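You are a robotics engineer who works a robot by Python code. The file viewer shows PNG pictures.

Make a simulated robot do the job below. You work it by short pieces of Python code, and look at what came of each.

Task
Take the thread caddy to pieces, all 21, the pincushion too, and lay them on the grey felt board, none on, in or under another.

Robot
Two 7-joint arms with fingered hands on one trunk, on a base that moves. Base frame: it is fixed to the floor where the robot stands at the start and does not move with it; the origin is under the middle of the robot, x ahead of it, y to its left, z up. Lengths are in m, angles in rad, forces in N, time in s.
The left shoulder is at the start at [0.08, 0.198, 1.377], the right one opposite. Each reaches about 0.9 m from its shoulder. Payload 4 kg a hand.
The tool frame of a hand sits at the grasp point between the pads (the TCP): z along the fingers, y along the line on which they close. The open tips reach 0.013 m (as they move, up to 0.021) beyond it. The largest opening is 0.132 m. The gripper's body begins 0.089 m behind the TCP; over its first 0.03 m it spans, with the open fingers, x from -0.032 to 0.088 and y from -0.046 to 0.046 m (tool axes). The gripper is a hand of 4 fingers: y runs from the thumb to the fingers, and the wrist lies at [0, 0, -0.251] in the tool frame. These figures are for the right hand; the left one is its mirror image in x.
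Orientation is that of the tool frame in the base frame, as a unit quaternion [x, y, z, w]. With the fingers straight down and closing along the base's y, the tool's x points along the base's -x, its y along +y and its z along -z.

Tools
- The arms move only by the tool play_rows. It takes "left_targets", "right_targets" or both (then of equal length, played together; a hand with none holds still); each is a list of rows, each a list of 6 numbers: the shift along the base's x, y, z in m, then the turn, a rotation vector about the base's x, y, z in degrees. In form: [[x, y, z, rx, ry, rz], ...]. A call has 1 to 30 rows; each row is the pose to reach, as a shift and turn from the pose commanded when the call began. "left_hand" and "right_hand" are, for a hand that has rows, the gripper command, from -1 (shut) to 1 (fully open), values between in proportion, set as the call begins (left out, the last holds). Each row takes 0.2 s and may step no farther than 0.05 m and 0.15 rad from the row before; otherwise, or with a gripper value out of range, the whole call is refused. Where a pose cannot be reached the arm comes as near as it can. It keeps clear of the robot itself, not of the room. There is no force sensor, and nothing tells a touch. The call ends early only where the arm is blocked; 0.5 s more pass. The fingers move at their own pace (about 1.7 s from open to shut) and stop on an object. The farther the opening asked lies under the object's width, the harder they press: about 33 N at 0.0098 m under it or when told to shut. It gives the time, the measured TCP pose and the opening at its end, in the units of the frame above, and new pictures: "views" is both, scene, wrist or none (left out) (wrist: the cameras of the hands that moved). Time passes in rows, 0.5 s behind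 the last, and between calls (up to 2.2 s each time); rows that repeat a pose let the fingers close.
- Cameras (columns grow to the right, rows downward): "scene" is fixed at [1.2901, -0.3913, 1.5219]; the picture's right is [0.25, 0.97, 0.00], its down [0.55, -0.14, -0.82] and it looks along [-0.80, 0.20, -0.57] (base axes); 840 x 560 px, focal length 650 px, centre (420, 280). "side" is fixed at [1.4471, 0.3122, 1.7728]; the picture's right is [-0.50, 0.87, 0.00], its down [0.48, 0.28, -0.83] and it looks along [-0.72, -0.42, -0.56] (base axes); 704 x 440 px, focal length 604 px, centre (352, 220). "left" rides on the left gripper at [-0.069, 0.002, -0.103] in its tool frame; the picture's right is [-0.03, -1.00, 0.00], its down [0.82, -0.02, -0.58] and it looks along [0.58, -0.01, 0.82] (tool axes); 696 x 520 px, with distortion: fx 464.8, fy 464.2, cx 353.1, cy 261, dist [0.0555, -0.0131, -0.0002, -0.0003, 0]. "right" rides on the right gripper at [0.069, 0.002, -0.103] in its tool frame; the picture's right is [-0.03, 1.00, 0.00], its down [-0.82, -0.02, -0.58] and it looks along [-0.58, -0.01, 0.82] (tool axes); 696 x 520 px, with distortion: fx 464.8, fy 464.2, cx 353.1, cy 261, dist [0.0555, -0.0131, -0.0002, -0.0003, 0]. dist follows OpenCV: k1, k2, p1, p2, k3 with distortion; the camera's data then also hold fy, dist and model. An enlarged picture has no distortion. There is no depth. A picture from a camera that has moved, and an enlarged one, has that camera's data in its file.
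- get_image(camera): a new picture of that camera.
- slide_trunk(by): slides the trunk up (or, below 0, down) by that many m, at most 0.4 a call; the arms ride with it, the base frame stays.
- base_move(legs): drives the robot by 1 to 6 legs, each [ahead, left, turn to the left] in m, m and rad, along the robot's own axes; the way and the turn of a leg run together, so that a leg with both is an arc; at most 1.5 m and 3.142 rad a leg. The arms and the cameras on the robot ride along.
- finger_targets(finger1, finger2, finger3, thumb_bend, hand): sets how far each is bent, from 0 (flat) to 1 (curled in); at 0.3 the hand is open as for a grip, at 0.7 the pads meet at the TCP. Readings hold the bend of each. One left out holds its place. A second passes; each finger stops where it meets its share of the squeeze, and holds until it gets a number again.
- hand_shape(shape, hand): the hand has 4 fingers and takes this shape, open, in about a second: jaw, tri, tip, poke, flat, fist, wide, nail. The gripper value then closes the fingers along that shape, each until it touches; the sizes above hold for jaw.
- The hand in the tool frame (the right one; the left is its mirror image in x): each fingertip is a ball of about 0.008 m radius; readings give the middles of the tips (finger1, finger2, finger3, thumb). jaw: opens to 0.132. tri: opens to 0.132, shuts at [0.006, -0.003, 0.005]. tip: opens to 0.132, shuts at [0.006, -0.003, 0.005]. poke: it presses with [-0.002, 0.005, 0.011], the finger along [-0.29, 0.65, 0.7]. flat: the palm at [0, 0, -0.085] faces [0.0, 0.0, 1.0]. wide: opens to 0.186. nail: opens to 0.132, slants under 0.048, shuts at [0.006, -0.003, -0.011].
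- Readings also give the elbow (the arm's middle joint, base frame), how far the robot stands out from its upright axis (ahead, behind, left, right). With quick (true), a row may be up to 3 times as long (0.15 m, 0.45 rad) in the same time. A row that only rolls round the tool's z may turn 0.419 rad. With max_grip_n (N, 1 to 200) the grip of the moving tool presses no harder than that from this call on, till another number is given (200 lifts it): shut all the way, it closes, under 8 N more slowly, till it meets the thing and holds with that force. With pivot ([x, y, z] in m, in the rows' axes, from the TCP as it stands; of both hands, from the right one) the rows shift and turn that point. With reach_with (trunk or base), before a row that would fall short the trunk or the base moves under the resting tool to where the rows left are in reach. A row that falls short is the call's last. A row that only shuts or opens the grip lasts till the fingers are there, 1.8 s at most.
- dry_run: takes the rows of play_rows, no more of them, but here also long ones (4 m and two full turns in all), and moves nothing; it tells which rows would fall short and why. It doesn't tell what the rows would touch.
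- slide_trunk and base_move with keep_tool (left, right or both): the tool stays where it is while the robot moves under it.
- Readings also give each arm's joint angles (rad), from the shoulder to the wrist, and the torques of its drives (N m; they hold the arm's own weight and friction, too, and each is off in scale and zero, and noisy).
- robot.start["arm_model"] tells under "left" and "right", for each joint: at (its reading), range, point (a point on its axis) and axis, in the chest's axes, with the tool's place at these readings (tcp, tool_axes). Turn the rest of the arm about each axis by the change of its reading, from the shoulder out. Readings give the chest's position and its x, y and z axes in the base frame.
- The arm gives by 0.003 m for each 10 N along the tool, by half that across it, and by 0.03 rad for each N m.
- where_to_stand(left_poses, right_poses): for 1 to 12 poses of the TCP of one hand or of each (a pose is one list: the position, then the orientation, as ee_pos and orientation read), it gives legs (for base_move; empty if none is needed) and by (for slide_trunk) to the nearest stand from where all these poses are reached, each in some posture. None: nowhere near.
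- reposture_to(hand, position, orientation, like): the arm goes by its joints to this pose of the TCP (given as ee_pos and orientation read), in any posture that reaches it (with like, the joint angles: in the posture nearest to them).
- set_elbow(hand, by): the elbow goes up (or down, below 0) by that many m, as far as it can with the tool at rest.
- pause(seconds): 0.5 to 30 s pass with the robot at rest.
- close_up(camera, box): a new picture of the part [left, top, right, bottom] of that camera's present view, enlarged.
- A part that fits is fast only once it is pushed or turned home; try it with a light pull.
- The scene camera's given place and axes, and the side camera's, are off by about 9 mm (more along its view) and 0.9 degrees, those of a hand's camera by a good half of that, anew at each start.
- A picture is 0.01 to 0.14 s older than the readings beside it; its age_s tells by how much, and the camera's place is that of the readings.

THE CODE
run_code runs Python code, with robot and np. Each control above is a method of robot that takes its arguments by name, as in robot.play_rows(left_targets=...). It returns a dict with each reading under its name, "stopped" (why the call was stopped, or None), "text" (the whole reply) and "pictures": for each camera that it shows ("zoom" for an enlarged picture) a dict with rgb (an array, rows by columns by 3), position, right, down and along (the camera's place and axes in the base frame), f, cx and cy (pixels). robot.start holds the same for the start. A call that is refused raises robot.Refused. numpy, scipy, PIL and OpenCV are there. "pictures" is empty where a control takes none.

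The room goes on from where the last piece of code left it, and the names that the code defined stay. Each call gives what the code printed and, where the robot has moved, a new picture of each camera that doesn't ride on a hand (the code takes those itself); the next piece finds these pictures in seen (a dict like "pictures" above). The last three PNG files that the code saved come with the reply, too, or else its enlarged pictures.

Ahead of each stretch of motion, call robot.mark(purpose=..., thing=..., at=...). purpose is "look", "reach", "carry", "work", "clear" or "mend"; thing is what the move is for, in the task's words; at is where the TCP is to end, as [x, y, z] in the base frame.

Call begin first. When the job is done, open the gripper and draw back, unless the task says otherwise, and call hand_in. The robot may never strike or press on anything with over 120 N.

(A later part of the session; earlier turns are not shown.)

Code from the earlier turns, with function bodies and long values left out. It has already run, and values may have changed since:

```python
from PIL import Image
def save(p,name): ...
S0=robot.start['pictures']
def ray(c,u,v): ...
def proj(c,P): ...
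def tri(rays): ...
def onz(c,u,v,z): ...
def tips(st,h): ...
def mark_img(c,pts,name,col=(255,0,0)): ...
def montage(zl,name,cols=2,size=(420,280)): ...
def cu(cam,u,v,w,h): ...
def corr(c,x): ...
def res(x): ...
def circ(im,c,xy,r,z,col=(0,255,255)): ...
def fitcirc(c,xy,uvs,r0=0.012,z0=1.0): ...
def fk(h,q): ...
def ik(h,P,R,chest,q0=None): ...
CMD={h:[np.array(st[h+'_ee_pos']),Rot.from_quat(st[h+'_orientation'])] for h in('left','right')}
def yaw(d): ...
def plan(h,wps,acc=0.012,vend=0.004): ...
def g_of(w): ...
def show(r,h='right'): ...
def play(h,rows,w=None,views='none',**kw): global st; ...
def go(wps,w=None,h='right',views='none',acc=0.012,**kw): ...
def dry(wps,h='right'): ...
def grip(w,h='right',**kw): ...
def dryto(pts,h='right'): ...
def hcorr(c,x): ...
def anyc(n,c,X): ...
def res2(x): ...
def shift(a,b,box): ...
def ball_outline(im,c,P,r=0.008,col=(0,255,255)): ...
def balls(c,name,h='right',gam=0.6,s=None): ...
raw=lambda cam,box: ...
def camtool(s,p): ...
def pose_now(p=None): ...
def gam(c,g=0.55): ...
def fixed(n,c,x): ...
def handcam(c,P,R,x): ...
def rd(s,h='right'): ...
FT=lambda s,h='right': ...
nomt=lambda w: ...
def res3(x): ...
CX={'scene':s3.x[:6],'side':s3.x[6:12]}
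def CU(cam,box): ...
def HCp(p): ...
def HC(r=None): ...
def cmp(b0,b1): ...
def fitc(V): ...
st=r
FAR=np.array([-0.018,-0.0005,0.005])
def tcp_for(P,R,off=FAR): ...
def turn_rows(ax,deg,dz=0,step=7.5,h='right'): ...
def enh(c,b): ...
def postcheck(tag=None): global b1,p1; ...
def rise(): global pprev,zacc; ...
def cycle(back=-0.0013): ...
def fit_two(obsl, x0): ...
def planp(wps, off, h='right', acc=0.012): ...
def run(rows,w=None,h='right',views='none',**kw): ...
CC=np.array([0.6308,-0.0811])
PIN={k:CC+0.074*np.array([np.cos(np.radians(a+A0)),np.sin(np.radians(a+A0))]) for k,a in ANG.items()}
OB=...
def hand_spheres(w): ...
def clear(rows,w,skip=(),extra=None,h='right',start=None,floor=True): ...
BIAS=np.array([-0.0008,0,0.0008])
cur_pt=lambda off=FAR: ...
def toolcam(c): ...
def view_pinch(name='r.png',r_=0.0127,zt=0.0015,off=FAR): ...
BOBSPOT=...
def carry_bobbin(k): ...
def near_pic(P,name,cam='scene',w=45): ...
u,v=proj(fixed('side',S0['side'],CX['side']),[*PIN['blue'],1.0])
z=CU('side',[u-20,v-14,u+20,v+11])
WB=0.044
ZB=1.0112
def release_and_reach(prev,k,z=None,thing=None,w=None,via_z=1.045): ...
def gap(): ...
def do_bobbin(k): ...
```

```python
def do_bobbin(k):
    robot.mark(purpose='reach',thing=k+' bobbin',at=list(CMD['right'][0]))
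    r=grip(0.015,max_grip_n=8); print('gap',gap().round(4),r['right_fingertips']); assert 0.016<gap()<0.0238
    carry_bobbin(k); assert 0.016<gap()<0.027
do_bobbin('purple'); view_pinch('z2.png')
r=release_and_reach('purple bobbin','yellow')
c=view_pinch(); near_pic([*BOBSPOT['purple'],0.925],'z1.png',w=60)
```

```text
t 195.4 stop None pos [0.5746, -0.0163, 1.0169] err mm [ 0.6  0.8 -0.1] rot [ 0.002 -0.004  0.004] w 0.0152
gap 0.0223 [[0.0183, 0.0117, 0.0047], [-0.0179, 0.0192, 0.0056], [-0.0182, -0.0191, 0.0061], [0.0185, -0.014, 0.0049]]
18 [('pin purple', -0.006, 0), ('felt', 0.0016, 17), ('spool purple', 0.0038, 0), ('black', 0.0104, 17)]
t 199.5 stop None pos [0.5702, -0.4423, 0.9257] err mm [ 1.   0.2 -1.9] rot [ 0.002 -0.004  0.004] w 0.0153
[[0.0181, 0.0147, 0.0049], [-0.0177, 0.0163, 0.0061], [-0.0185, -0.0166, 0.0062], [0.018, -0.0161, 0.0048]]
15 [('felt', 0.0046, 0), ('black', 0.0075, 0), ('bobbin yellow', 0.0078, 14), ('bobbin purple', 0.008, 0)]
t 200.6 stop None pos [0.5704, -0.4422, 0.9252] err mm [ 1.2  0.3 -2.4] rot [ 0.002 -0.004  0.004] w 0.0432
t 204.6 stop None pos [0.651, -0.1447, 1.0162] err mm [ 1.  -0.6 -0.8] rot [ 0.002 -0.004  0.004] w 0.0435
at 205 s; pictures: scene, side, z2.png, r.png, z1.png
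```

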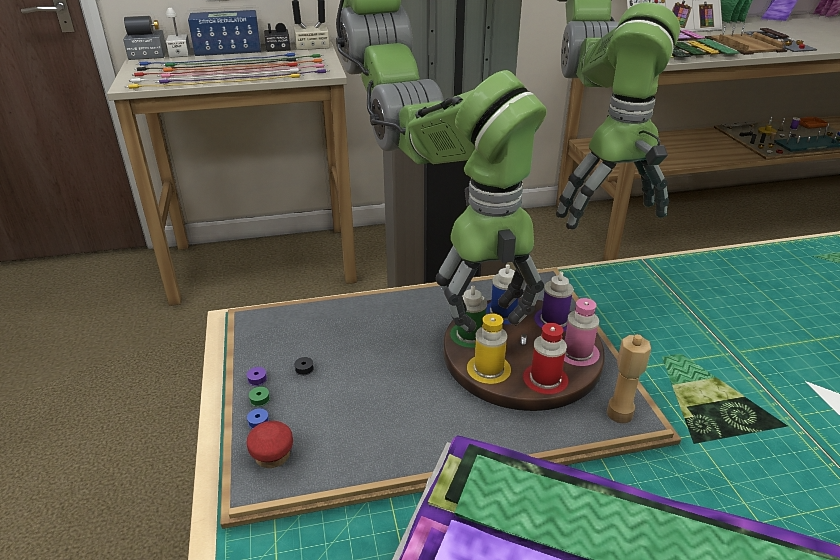

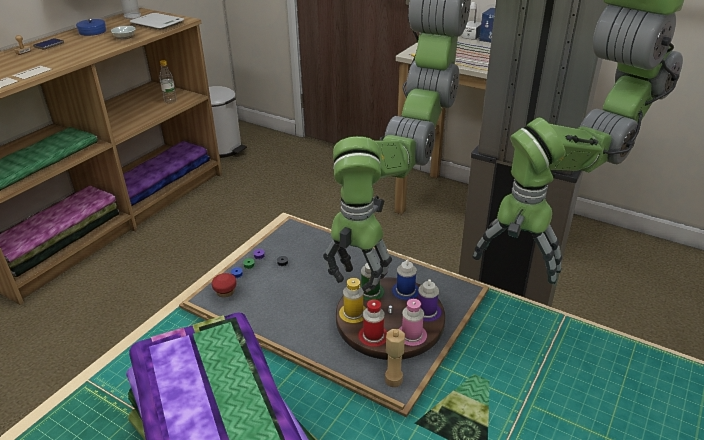

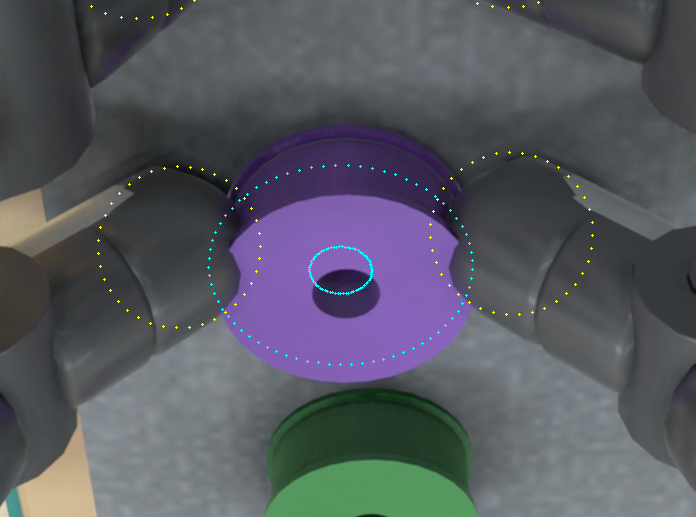

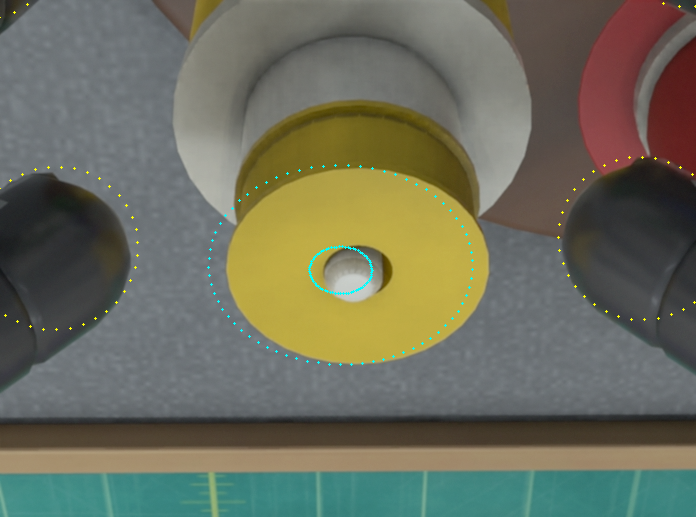

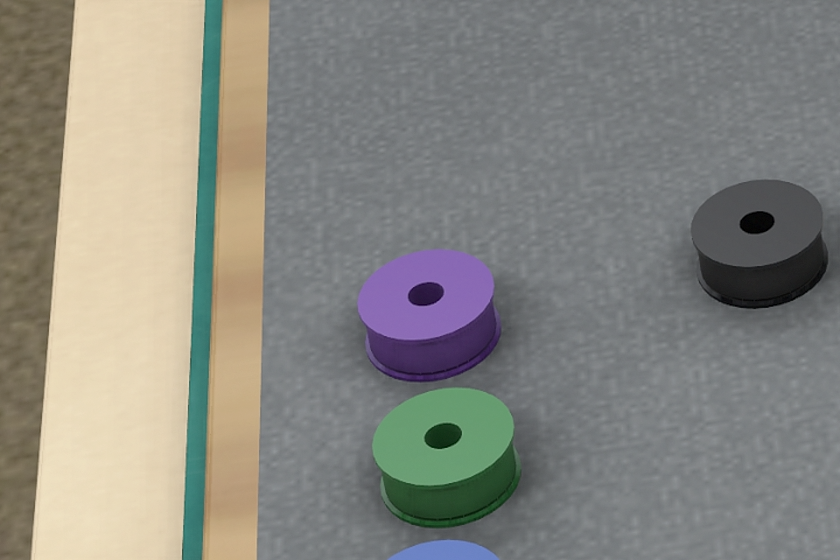

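```python
def do_bobbin(k):
    robot.mark(purpose='reach',thing=k+' bobbin',at=list(CMD['right'][0]))
    r=grip(0.017,max_grip_n=8); print('gap',gap().round(4),r['right_fingertips']); assert 0.015<gap()<0.0245
    carry_bobbin(k); assert 0.015<gap()<0.027
do_bobbin('yellow'); view_pinch('z2.png')
r=release_and_reach('yellow bobbin','pink')
c=view_pinch(); near_pic([*BOBSPOT['yellow'],0.925],'z1.png',w=60)
```

```text
t 205.8 stop None pos [0.6501, -0.1445, 1.0166] err mm [ 0.1 -0.4 -0.4] rot [ 0.002 -0.004  0.004] w 0.0196
gap 0.0204 [[0.0184, 0.0072, 0.0005], [-0.0183, 0.0183, 0.0039], [-0.018, -0.0181, 0.0034], [0.0188, -0.0107, 0.0022]]
15 [('pin yellow', -0.0059, 0), ('felt', 0.0016, 14), ('spool yellow', 0.0038, 0), ('spool green', 0.0221, 0)]
t 209.8 stop None pos [0.5285, -0.4416, 0.9279] err mm [-0.7  0.9  0.3] rot [ 0.002 -0.004  0.004] w 0.0196
[[0.0184, 0.0072, 0.0005], [-0.0175, 0.018, 0.0042], [-0.018, -0.0181, 0.0034], [0.0188, -0.0107, 0.0022]]
18 [('felt', 0.0049, 0), ('bobbin pink', 0.0078, 17), ('bobbin yellow', 0.0081, 0), ('spool pink', 0.0103, 17)]
t 210.7 stop None pos [0.5285, -0.4415, 0.9279] err mm [-0.7  1.   0.3] rot [ 0.002 -0.004  0.004] w 0.0438
t 215.4 stop None pos [0.6478, -0.0163, 1.017] err mm [-0.2 -0.4  0. ] rot [ 0.002 -0.004  0.004] w 0.0442
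at 215 s; pictures: scene, side, z2.png, r.png, z1.png
```

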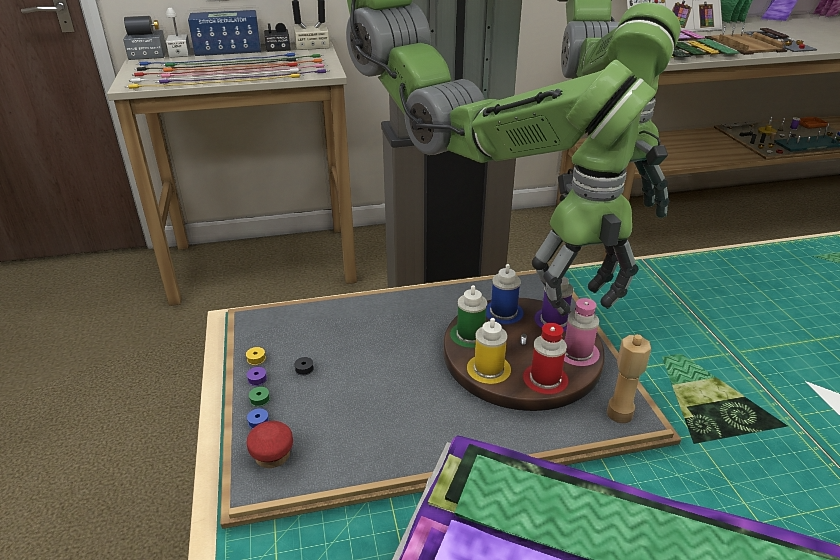

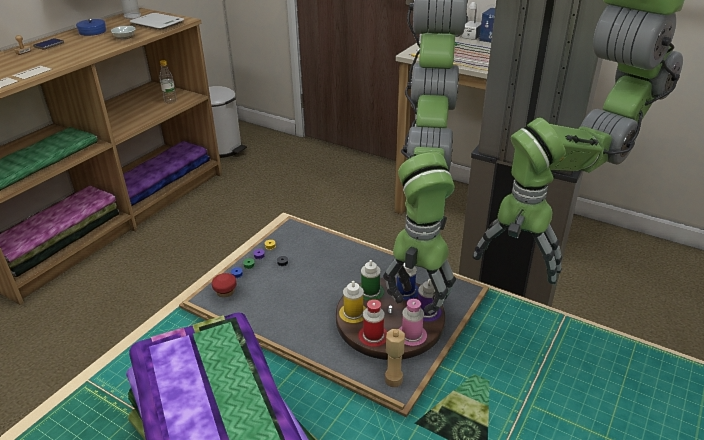

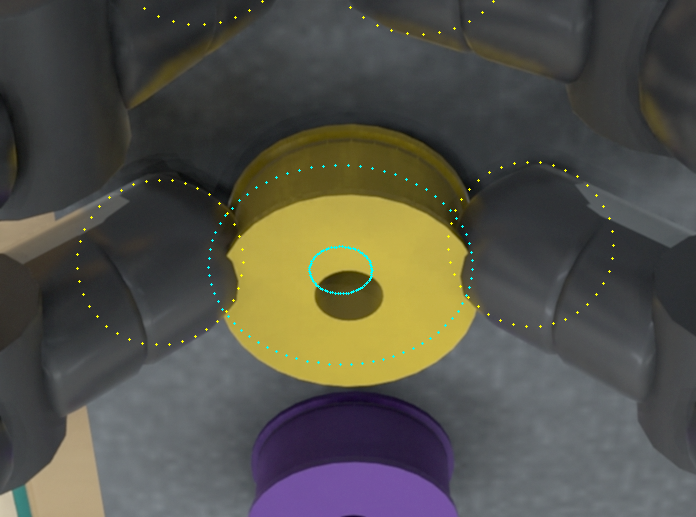

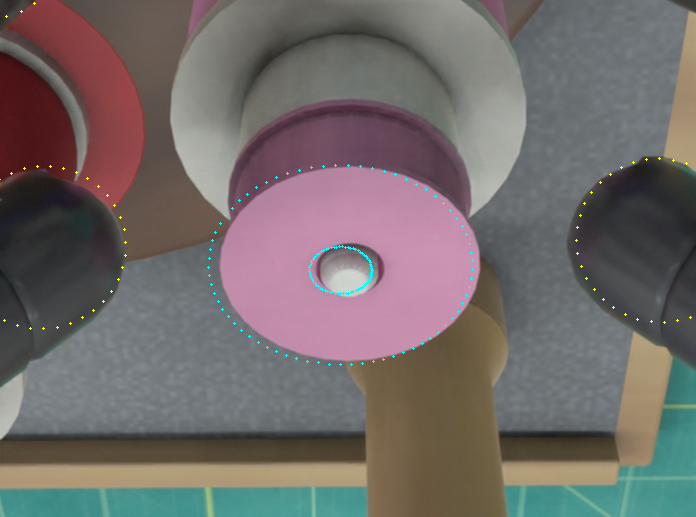

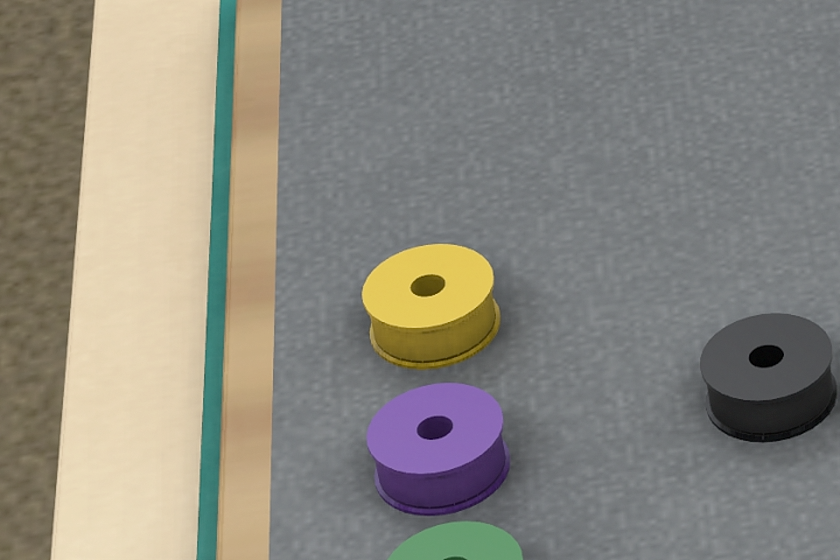

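```python
do_bobbin('pink'); view_pinch('z2.png')
r=release_and_reach('pink bobbin','red')
c=view_pinch(); near_pic([*BOBSPOT['pink'],0.925],'z1.png',w=60)
```

```text
t 216.6 stop None pos [0.6478, -0.0164, 1.017] err mm [-0.2 -0.5  0. ] rot [ 0.    -0.004  0.004] w 0.0197
gap 0.0203 [[0.0183, 0.0065, 0.0008], [-0.0177, 0.0184, 0.0047], [-0.0181, -0.0179, 0.0054], [0.018, -0.0103, 0.0022]]
19 [('pin pink', -0.0061, 0), ('felt', 0.0016, 18), ('spool pink', 0.0037, 0), ('pin green', 0.0167, 5)]
t 221.5 stop None pos [0.4901, -0.4432, 0.9257] err mm [ 0.9 -0.7 -1.9] rot [ 0.002 -0.004  0.004] w 0.0196
[[0.0183, 0.0065, 0.0008], [-0.0179, 0.0183, 0.0042], [-0.0181, -0.0179, 0.0054], [0.018, -0.0103, 0.0022]]
17 [('felt', 0.0049, 0), ('bobbin red', 0.0078, 16), ('bobbin pink', 0.0081, 0), ('pin pink', 0.0081, 16)]
t 223.0 stop None pos [0.4899, -0.443, 0.9259] err mm [ 0.7 -0.5 -1.7] rot [ 0.002 -0.004  0.004] w 0.0451
t 227.4 stop None pos [0.6862, -0.0792, 1.0182] err mm [0.2 0.2 1.2] rot [ 0.002 -0.004  0.004] w 0.0445
at 227 s; pictures: scene, side, z2.png, r.png, z1.png
```

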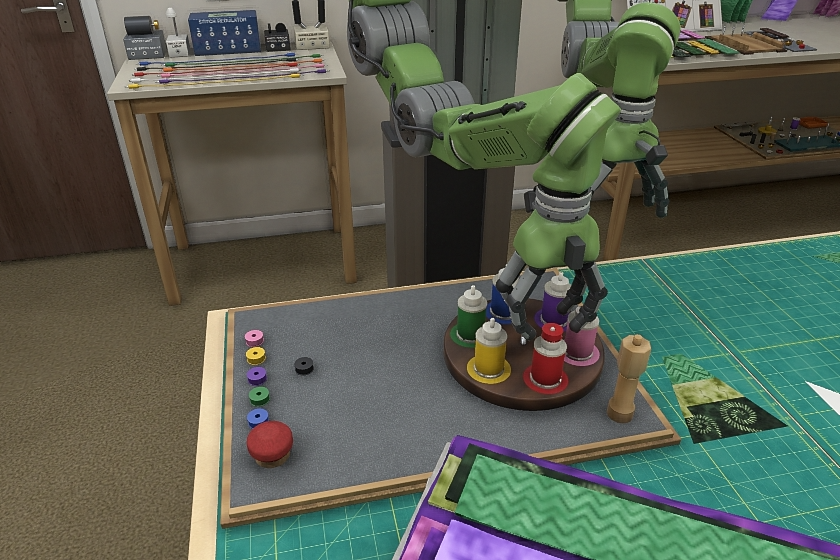

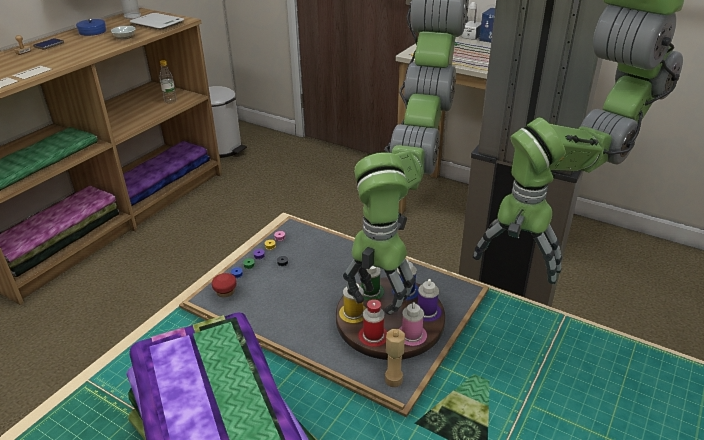

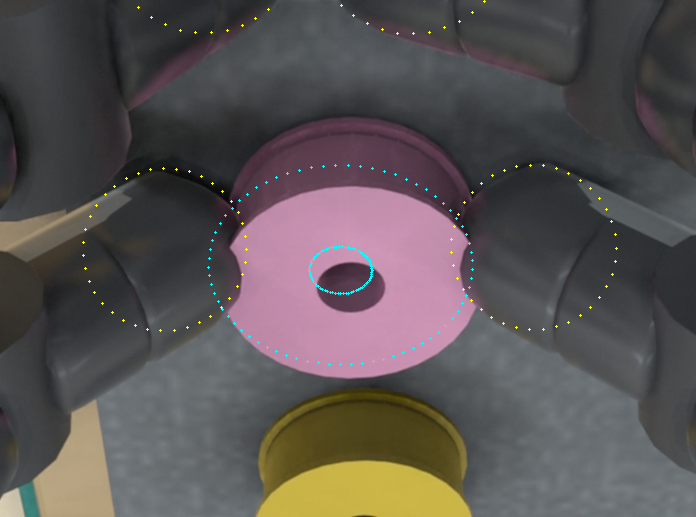

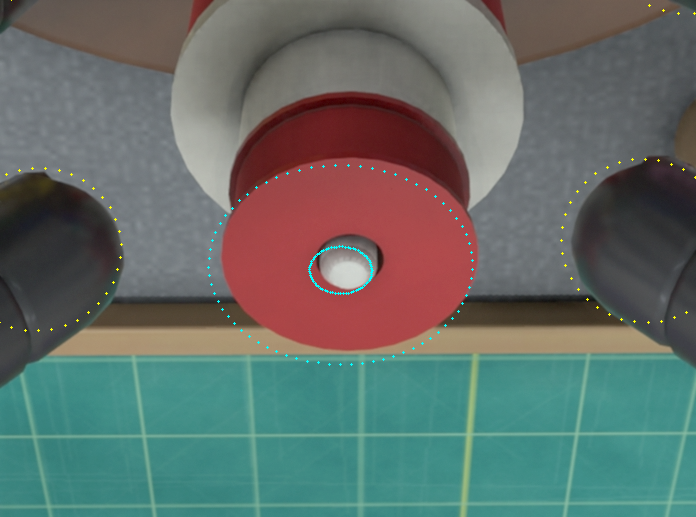

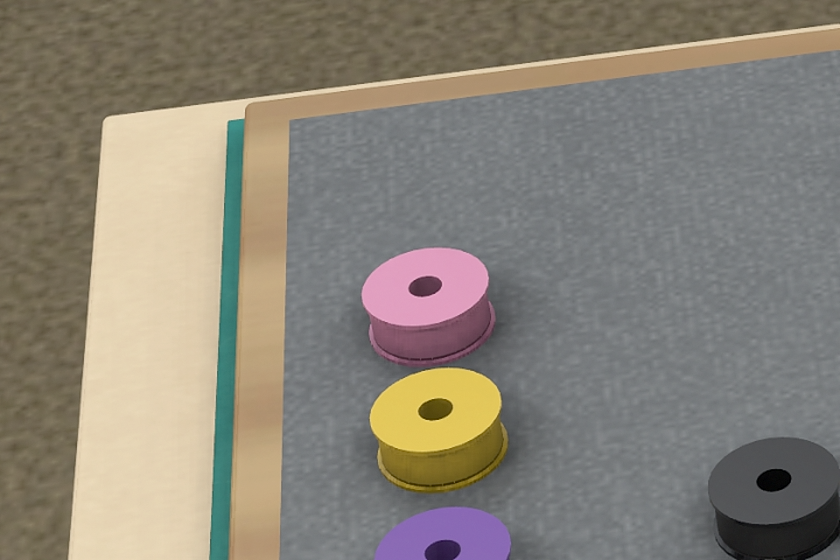

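```python
do_bobbin('red'); view_pinch('z2.png')
for k,p in PIN.items():
    OB['spool '+k]=[(*p,0.02,0.934,0.991)]; OB['cap '+k]=[(*p,0.012,0.991,1.004),(*p,0.003,1.004,1.018)]; OB.pop('pin '+k,None)
ZC=1.0003
r=release_and_reach('red bobbin','blue',z=ZC,thing='cap of the blue spool',via_z=1.04)
c=view_pinch(r_=0.012,zt=0.0013); near_pic([*BOBSPOT['red'],0.925],'z2.png',w=60)
u,v=proj(fixed('scene',S0['scene'],CX['scene']),[*PIN['blue'],1.0]); balls(CU('scene',[u-45,v-30,u+45,v+30]),'z1.png')
```

```text
t 228.6 stop None pos [0.6862, -0.0792, 1.0181] err mm [0.2 0.2 1.1] rot [ 0.    -0.004  0.004] w 0.0193
gap 0.0219 [[0.0183, 0.0067, 0.0019], [-0.018, 0.0198, 0.0054], [-0.0183, -0.0181, 0.005], [0.0181, -0.0101, 0.0016]]
18 [('pin red', -0.006, 0), ('felt', 0.0016, 17), ('spool red', 0.0038, 0), ('pin pink', 0.0165, 0)]
t 233.4 stop None pos [0.45, -0.4435, 0.9289] err mm [ 0.8 -1.   1.3] rot [ 0.002 -0.004  0.004] w 0.0193
[[0.0183, 0.0067, 0.0019], [-0.0182, 0.0184, 0.0047], [-0.0183, -0.0181, 0.005], [0.0181, -0.0101, 0.0016]]
17 [('felt', 0.0047, 0), ('spool blue', 0.0049, 16), ('bobbin red', 0.008, 0), ('cap blue', 0.0085, 16)]
t 234.3 stop None pos [0.45, -0.4435, 0.929] err mm [ 0.8 -1.   1.4] rot [ 0.002 -0.004  0.004] w 0.0433
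right hand would fall short: row 9, 10, 11, 12, 13, 14, 15 (row 9: the arm would meet the robot's body; short by 0.024 m and 0.0 rad; another posture of the arm reaches the last pose; with reach_with the robot looks for a place from which the rows are in reach)
right fingertips at the last pose, as now bent (base frame): [[0.52, -0.051, 1.0], [0.556, -0.051, 1.001], [0.557, -0.111, 1.001], [0.521, -0.11, 1.0]]
Traceback (most recent call last):
  File "code70", line 6, in <module>
    r=release_and_reach('red bobbin','blue',z=ZC,thing='cap of the blue spool',via_z=1.04)
  File "code65", line 13, in release_and_reach
    r=run(rows); return r
  File "code58", line 13, in run
    if 'every row' not in t: print(t); raise RuntimeError('not in reach')
                                       ^^^^^^^^^^^^^^^^^^^^^^^^^^^^^^^^^^
RuntimeError: not in reach
at 234 s; pictures: scene, side, z2.png
```

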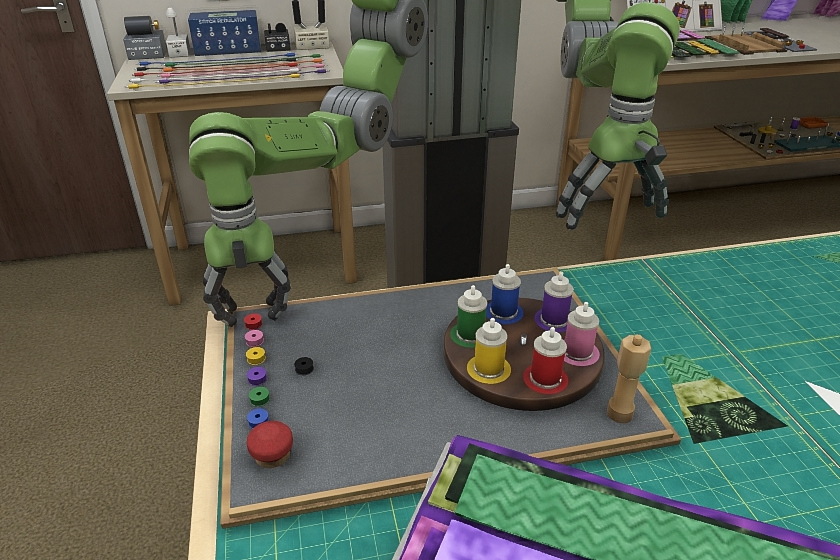

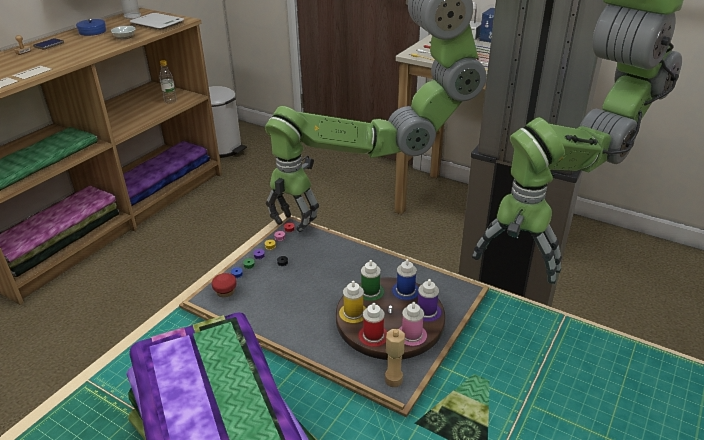

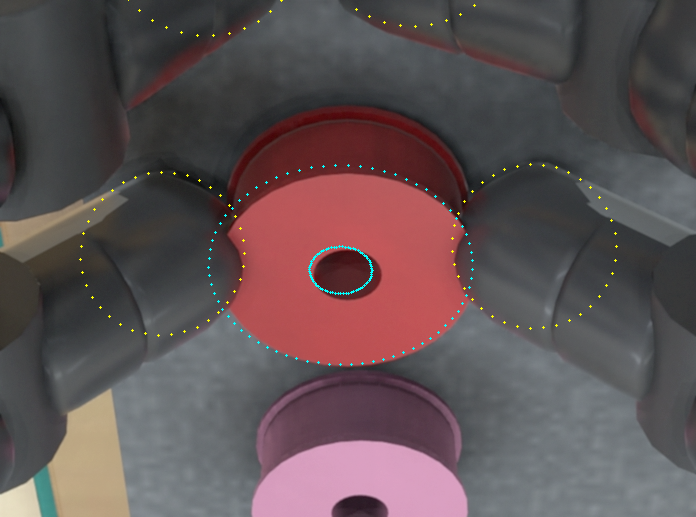

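```python
def reach_rows(k,z,via_z=1.04,off=FAR,R=None,up=0.055):
    R=R or yaw(0); p=cur_pt(off); tg=np.r_[PIN[k],z]+BIAS
    d=tg[:2]-p[:2]; f=min(0.8,max(0.3,(-0.21-p[1])/d[1])); m=p[:2]+d*f; m[0]=max(m[0],0.575)
    wp=[(p+[0,0,up],None,0.025,0.02),(np.r_[m,via_z],R,0.04,0.04),(np.r_[tg[:2],via_z+0.003],R,0.015,0.035),(tg,R,0,0.012)]
    return planp(wp,off)
rows=reach_rows('green',ZC); print(len(rows),clear(rows,WB))
robot.mark(purpose='reach',thing='cap of the green spool',at=list(CMD['right'][0]+rows[-1][:3]))
r=run(rows)
c=view_pinch(r_=0.012,zt=0.0013); near_pic([*BOBSPOT['red'],0.925],'z2.png',w=60)
u,v=proj(fixed('scene',S0['scene'],CX['scene']),[*PIN['green'],1.0]); balls(CU('scene',[u-45,v-30,u+45,v+30]),'z1.png')
```

```text
15 [('cap blue', 0.0037, 14), ('felt', 0.0048, 0), ('spool green', 0.0049, 14), ('spool blue', 0.0075, 14)]
t 238.2 stop None pos [0.5764, -0.1439, 1.0049] err mm [ 0.4  1.4 -1.2] rot [ 0.002 -0.004  0.004] w 0.0439
at 238 s; pictures: scene, side, r.png, z2.png, z1.png
```

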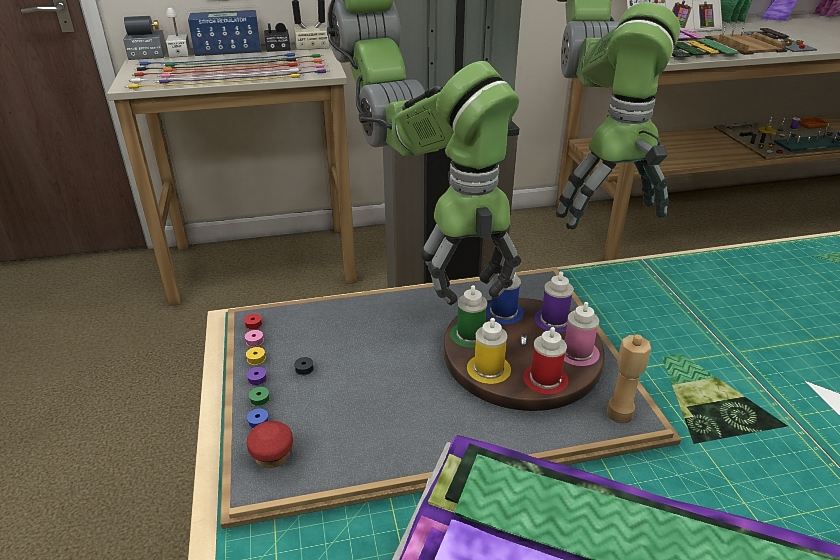

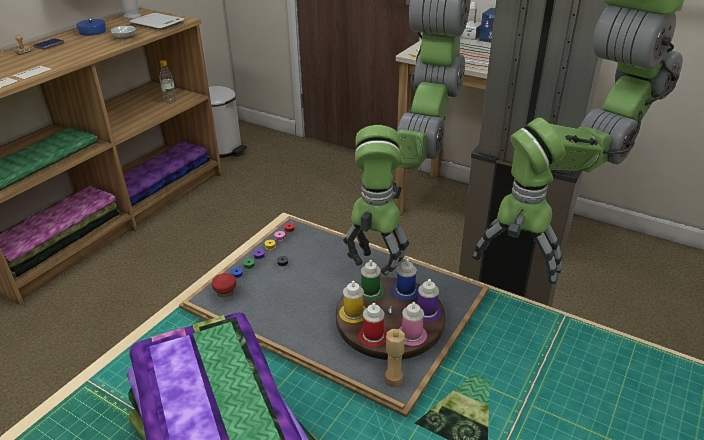

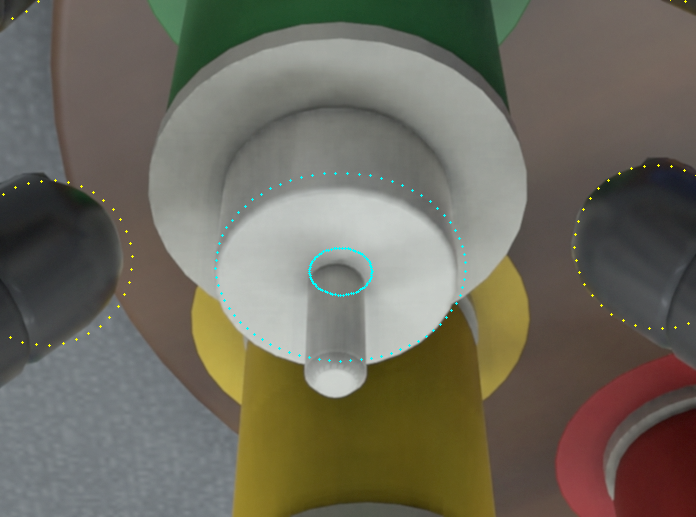

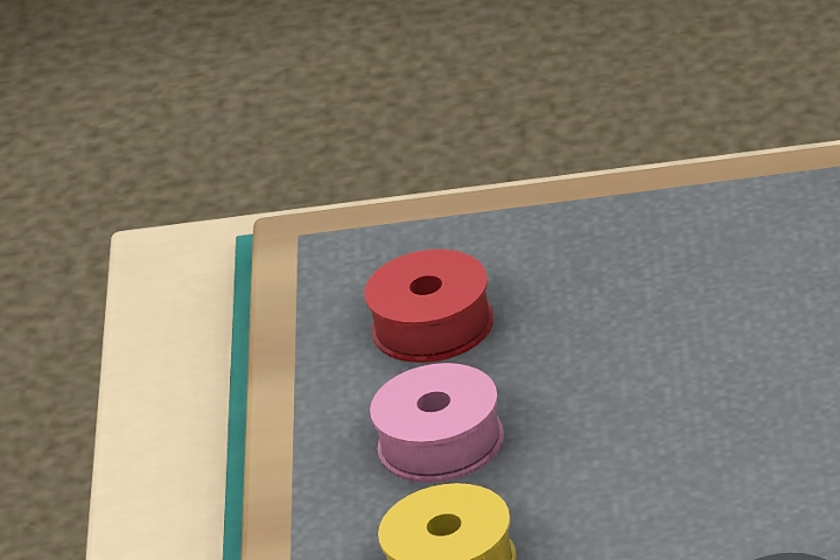

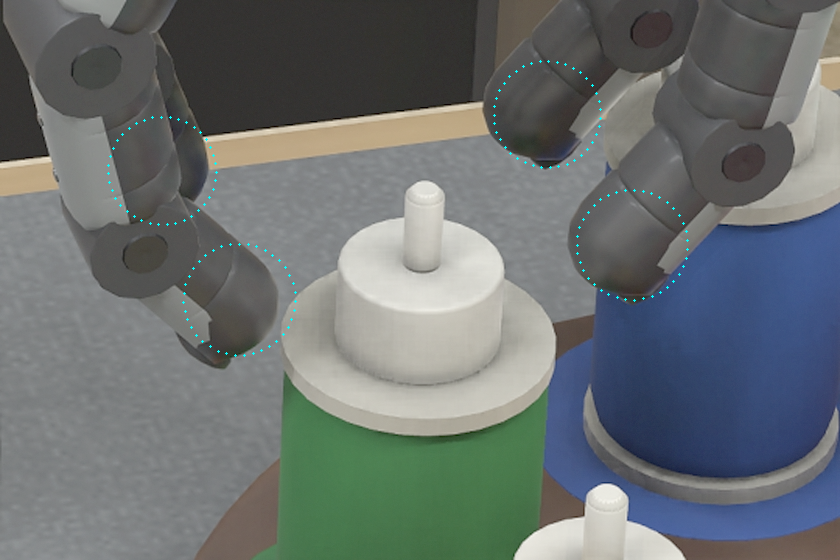

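```python
r=grip(0.0,max_grip_n=22); print('gap',gap().round(4),r['right_fingertips'],r['right_joint torques'])
u,v=proj(fixed('scene',S0['scene'],CX['scene']),[*PIN['green'],0.975]); bx=[u-75,v-50,u+75,v+50]
g0=raw('scene',bx)
robot.mark(purpose='work',thing='cap of the green spool',at=list(CMD['right'][0]+[0,0,0.006]))
r=go([(CMD['right'][0]+[0,0,0.006],None,0,0.002)]); print('gap',gap().round(4),r['right_fingertips'],r['right_joint torques'])
g1=raw('scene',bx); Image.fromarray(gam(g0,0.8)).save('z1.png'); Image.fromarray(gam(g1,0.8)).save('z2.png')
c=view_pinch(r_=0.012,zt=0.0013)
```

```text
t 240.5 stop None pos [0.5765, -0.1439, 1.0052] err mm [ 0.5  1.4 -0.9] rot [ 0.002 -0.004  0.004] w 0.0032
gap 0.0201 [[0.0179, 0.008, 0.0068], [-0.0178, 0.0169, 0.0051], [-0.0177, -0.0192, 0.0049], [0.018, -0.0039, 0.0057]] [-3.22, 7.79, 12.36, 5.98, -0.17, 0.05, -0.13]
t 241.9 stop None pos [0.5756, -0.1446, 1.0122] err mm [-0.4  0.7  0.1] rot [ 0.    -0.004  0.004] w 0.0028
gap 0.0176 [[0.0179, 0.0073, 0.0047], [-0.0178, 0.0163, 0.0041], [-0.0183, -0.0173, 0.0037], [0.0178, -0.0016, 0.0042]] [-3.46, 8.21, 12.04, 6.03, 0.12, 0.23, -0.13]
at 242 s; pictures: scene, side, z1.png, z2.png, r.png
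```

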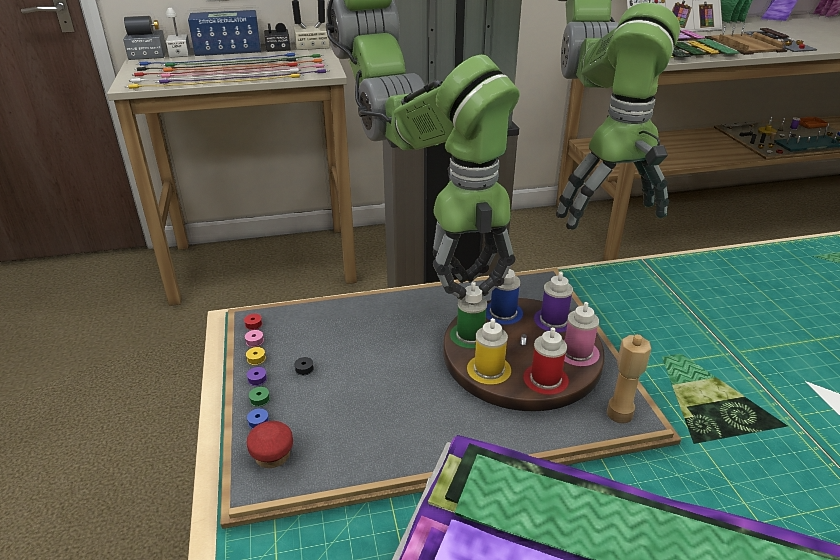

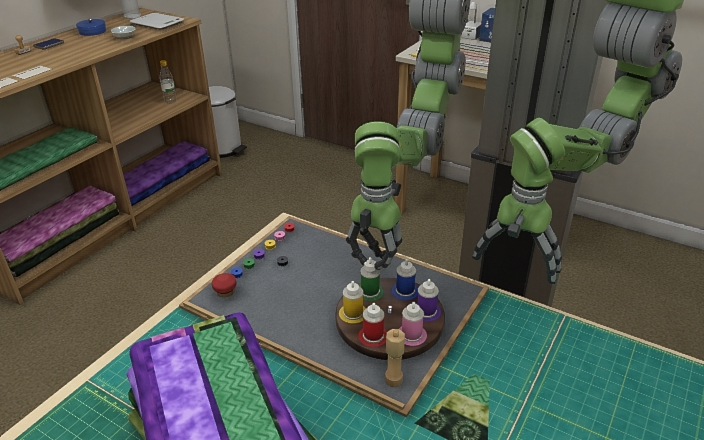

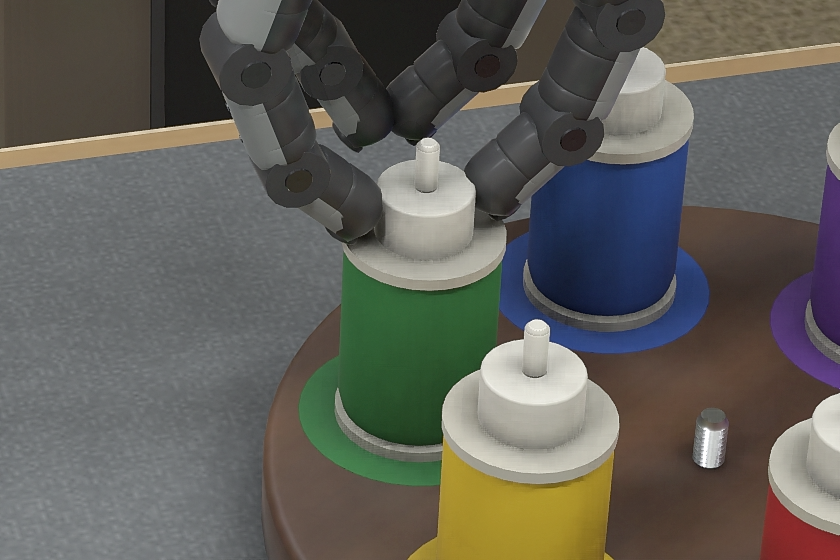

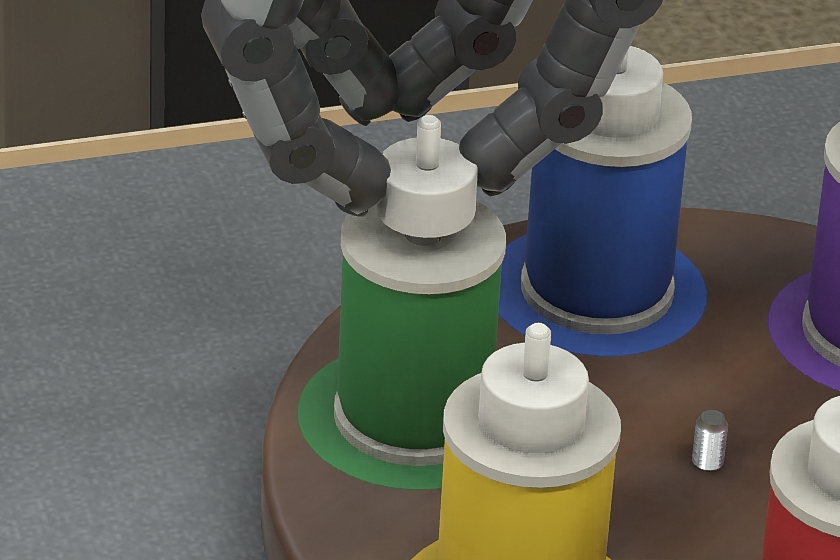

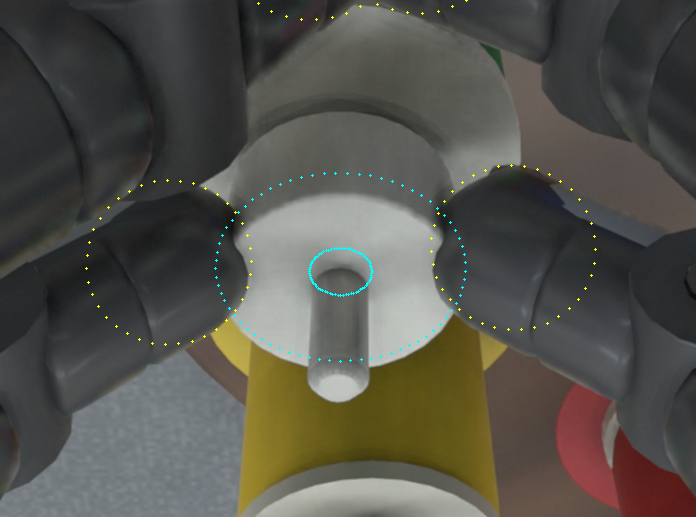

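```python
robot.mark(purpose='carry',thing='cap of the green spool',at=[0.52,-0.33,0.927])
r=go([(CMD['right'][0]+[0,0,0.034],None,0,0.012)]); print('gap',gap().round(4))
za=near_pic([*PIN['green'],1.015],'z1.png',w=55); zb=near_pic([*PIN['green'],1.015],'z2.png',cam='side',w=40)
```

```text
t 243.2 stop None pos [0.5777, -0.1451, 1.0469] err mm [1.7 0.2 0.8] rot [ 0.    -0.004  0.004] w 0.0028
gap 0.0176
at 243 s; pictures: scene, side, z1.png, z2.png
```

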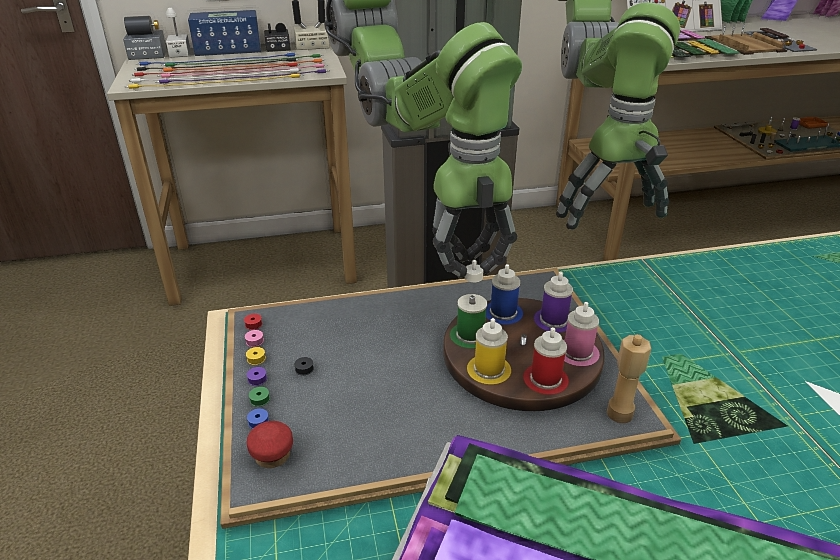

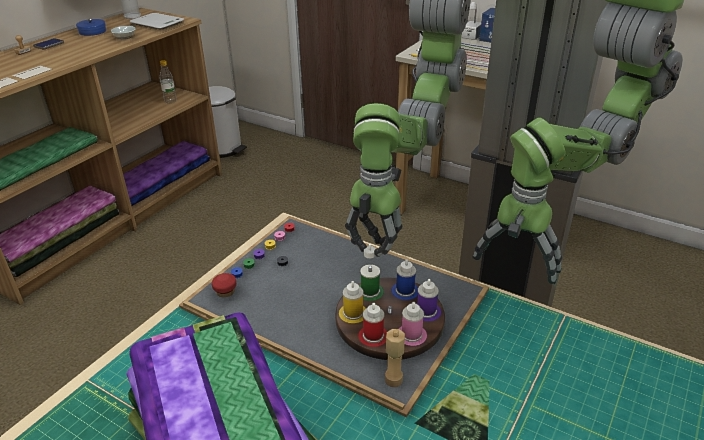

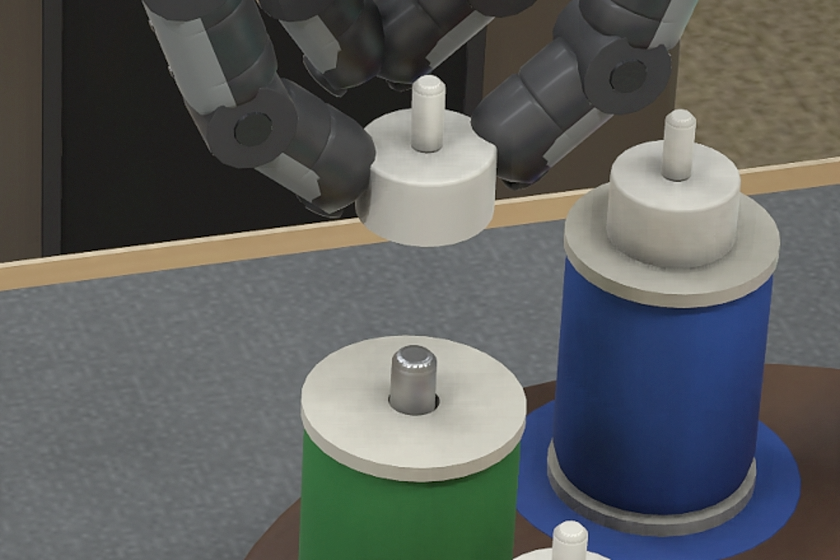

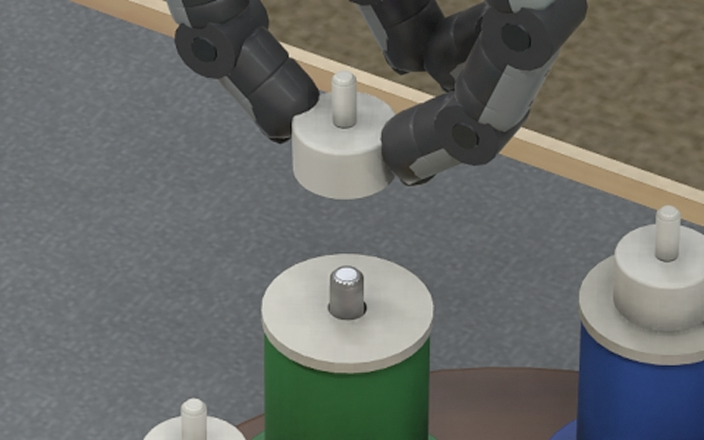

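```python
print('cap bottom',fit_two([(za,[(357,207),(385,239),(428,247),(470,238),(494,215)]),(zb,[(293,167),(312,192),(345,199),(378,191)])],[0.595,-0.145,1.031,0.012]))
print('peg top',tri([ray(za,429,84),ray(zb,344,78)])[0],'spindle top',tri([ray(za,414,354),ray(zb,347,274)])[0])
print('flange',fit_two([(za,[(301,398),(414,335),(526,406),(414,469)]),(zb,[(261,309),(347,254),(434,313),(347,367)])],[0.595,-0.145,0.991,0.02]))
print(cur_pt())
zs4=CU('scene',[440,255,620,375]); save(zs4,'z1.png'); zd4=CU('side',[330,255,450,330]); save(zd4,'z2.png')
```

```text
cap bottom (array([ 0.5976, -0.1465,  1.032 ,  0.0117]), np.float64(0.0002))
peg top [ 0.59736572 -0.14684021  1.05725836] spindle top [ 0.59587928 -0.14637756  0.99983882]
flange (array([ 0.5961, -0.146 ,  0.9896,  0.0202]), np.float64(0.0007))
[ 0.59401118 -0.14575914  1.0411    ]
at 243 s; pictures: z1.png, z2.png
```

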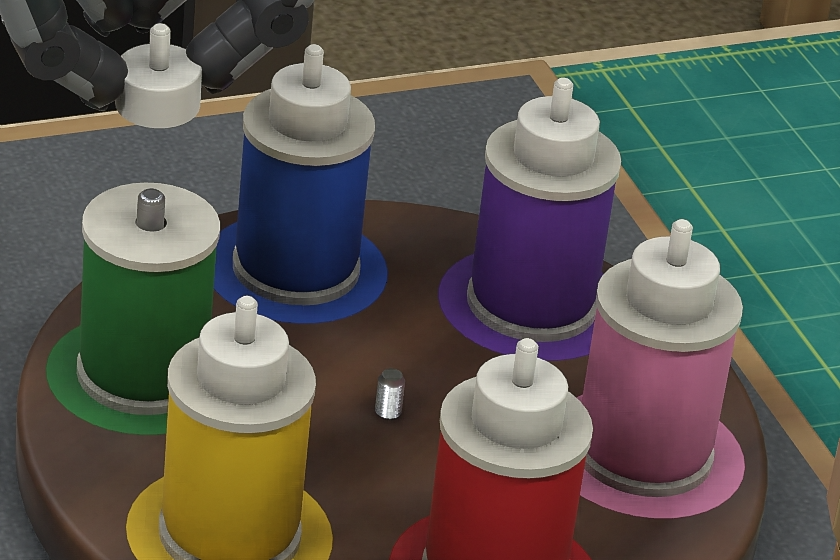

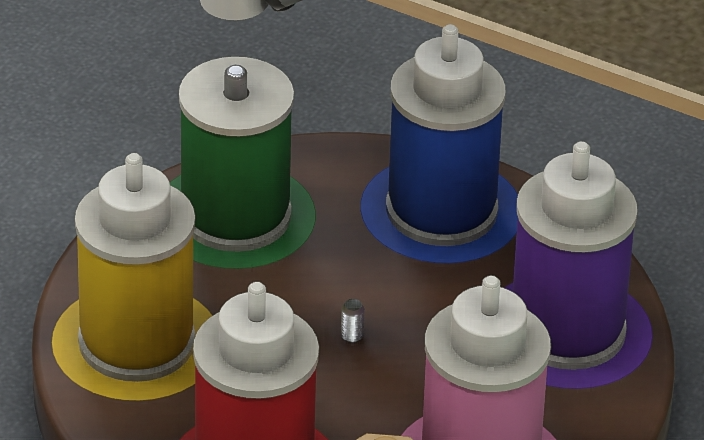

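```python
M={k:tri([ray(zs4,*a),ray(zd4,*b)])[0] for k,a,b in [('green',(151,194),(236,70)),('blue',(314,50),(450,29)),('purple',(563,84),(582,146)),('pink',(682,226),(491,281)),('red',(527,345),(257,287)),('yellow',(247,302),(134,158))]}
for k in M: print(k,M[k].round(4),((M[k][:2]-PIN[k])*1000).round(1))
def rigid(A,B):
    a,b=A.mean(0),B.mean(0); H=(A-a).T@(B-b); th=np.arctan2(H[0,1]-H[1,0],H[0,0]+H[1,1]); R=np.array([[np.cos(th),-np.sin(th)],[np.sin(th),np.cos(th)]]); return R,b-R@a,th
ks=list(PIN); R_,t_,th=rigid(np.array([PIN[k] for k in ks]),np.array([M[k][:2] for k in ks]))
PIN0={k:R_@PIN[k]+t_ for k in ks}; CC0=R_@CC+t_; print(CC0,np.degrees(th))
ONCADDY={'cap '+k for k in ks}|{'spool '+k for k in ks}
def setpins(R_,t_):
    global PIN,CC
    PIN={k:R_@PIN0[k]+t_ for k in ks}; CC=R_@CC0+t_
    OB['base']=[(*CC,0.11,0.912,0.9345),(*CC,0.004,0.934,0.948)]
    for k,p in PIN.items():
        OB['spindle '+k]=[(*p,0.004,0.934,1.0005)]
        if 'spool '+k in ONCADDY: OB['spool '+k]=[(*p,0.0202,0.934,0.9905)]
        if 'cap '+k in ONCADDY: OB['cap '+k]=[(*p,0.012,0.9905,1.004),(*p,0.003,1.004,1.018)]
setpins(np.eye(2),np.zeros(2))
TB=[440,280,620,410]; ref=CU('scene',TB)
def track():
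    now=CU('scene',TB); A=[];B=[]
    for k in ks:
        P=np.r_[PIN0[k]+[0.018,-0.004],0.935]; u,v=proj(ref,P).astype(int)
        s_=shift(ref,now,(u-48,v-18,u+48,v+22))
        if s_ is not None and np.abs(s_).max()<25: A.append(onz(ref,u,v,0.935)[:2]); B.append(onz(now,u+s_[0],v+s_[1],0.935)[:2])
    A=np.array(A);B=np.array(B)
    while True:
        R_,t_,th=rigid(A,B); e=np.linalg.norm(A@R_.T+t_-B,axis=1)
        if e.max()<0.0005 or len(A)<=3: break
        i=e.argmax(); A=np.delete(A,i,0);B=np.delete(B,i,0)
    setpins(R_,t_); print('caddy',CC.round(4),'turn',np.degrees(th).round(2),'n',len(A),'res',e.max().round(4))
CAPSPOT=dict(green=(0.60,-0.32),blue=(0.60,-0.25),purple=(0.555,-0.32),yellow=(0.555,-0.25),pink=(0.51,-0.32),red=(0.51,-0.25))
def carry_cap(k,lift=True):
    p=cur_pt(); s_=np.array(CAPSPOT[k]); e=np.r_[s_,0.9213]+BIAS
    d=s_-p[:2]; f=np.clip((-0.2-p[1])/d[1],0.3,0.85); m=np.r_[p[:2]+d*f,1.04]; m[0]=max(m[0],0.575)
    wp=([(p+[0,0,0.007],None,0,0.003),(np.r_[p[:2],1.045],None,0.012,0.015)] if lift else [])+[(m,yaw(0),0.03,0.04),(e+[0,0,0.06],yaw(0),0.025,0.04),(e,yaw(0),0,0.012)]
    rows=planp(wp,FAR); c_=clear(rows[6 if lift else 0:]-(0),0.02,skip=('cap '+k,'spindle '+k,'spool '+k),extra=[(-0.018,0,0.002,0.012)]); print(len(rows),c_)
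    robot.mark(purpose='carry',thing='cap of the %s spool'%k,at=list(CMD['right'][0]+rows[-1][:3]))
    r=run(rows); print('gap',gap().round(4))
    ONCADDY.discard('cap '+k); OB['cap '+k]=[(*s_,0.012,0.912,0.9255),(*s_,0.003,0.925,0.939)]
carry_cap('green',lift=False); view_pinch('z2.png',r_=0.012,zt=0.0013); near_pic([*CAPSPOT['green'],0.925],'z1.png'); track()
```

```text
green [ 0.5958 -0.1464  0.9998] [ 1.  -0.7]
blue [ 0.5576 -0.0834  1.0155] [ 0.8 -1.1]
purple [ 0.5927 -0.0185  1.0152] [-0.1 -0.9]
pink [ 0.6672 -0.0168  1.0155] [ 0.4 -0.4]
red [ 0.7055 -0.0799  1.0155] [0.7 0. ]
yellow [ 0.6701 -0.1447  1.0156] [ 1.3 -0.1]
[ 0.63148341 -0.08161399] 0.43527978429729713
11 [('felt', 0.0011, 10), ('black', 0.0108, 10), ('cap blue', 0.0361, 0), ('spool blue', 0.0482, 0)]
t 245.8 stop None pos [0.5806, -0.3189, 0.9273] err mm [-0.6  0.6  0.2] rot [ 0.002 -0.004  0.004] w 0.0028
gap 0.0176
caddy [ 0.6316 -0.0817] turn -0.0 n 6 res 0.0
at 246 s; pictures: scene, side, z2.png, z1.png
```

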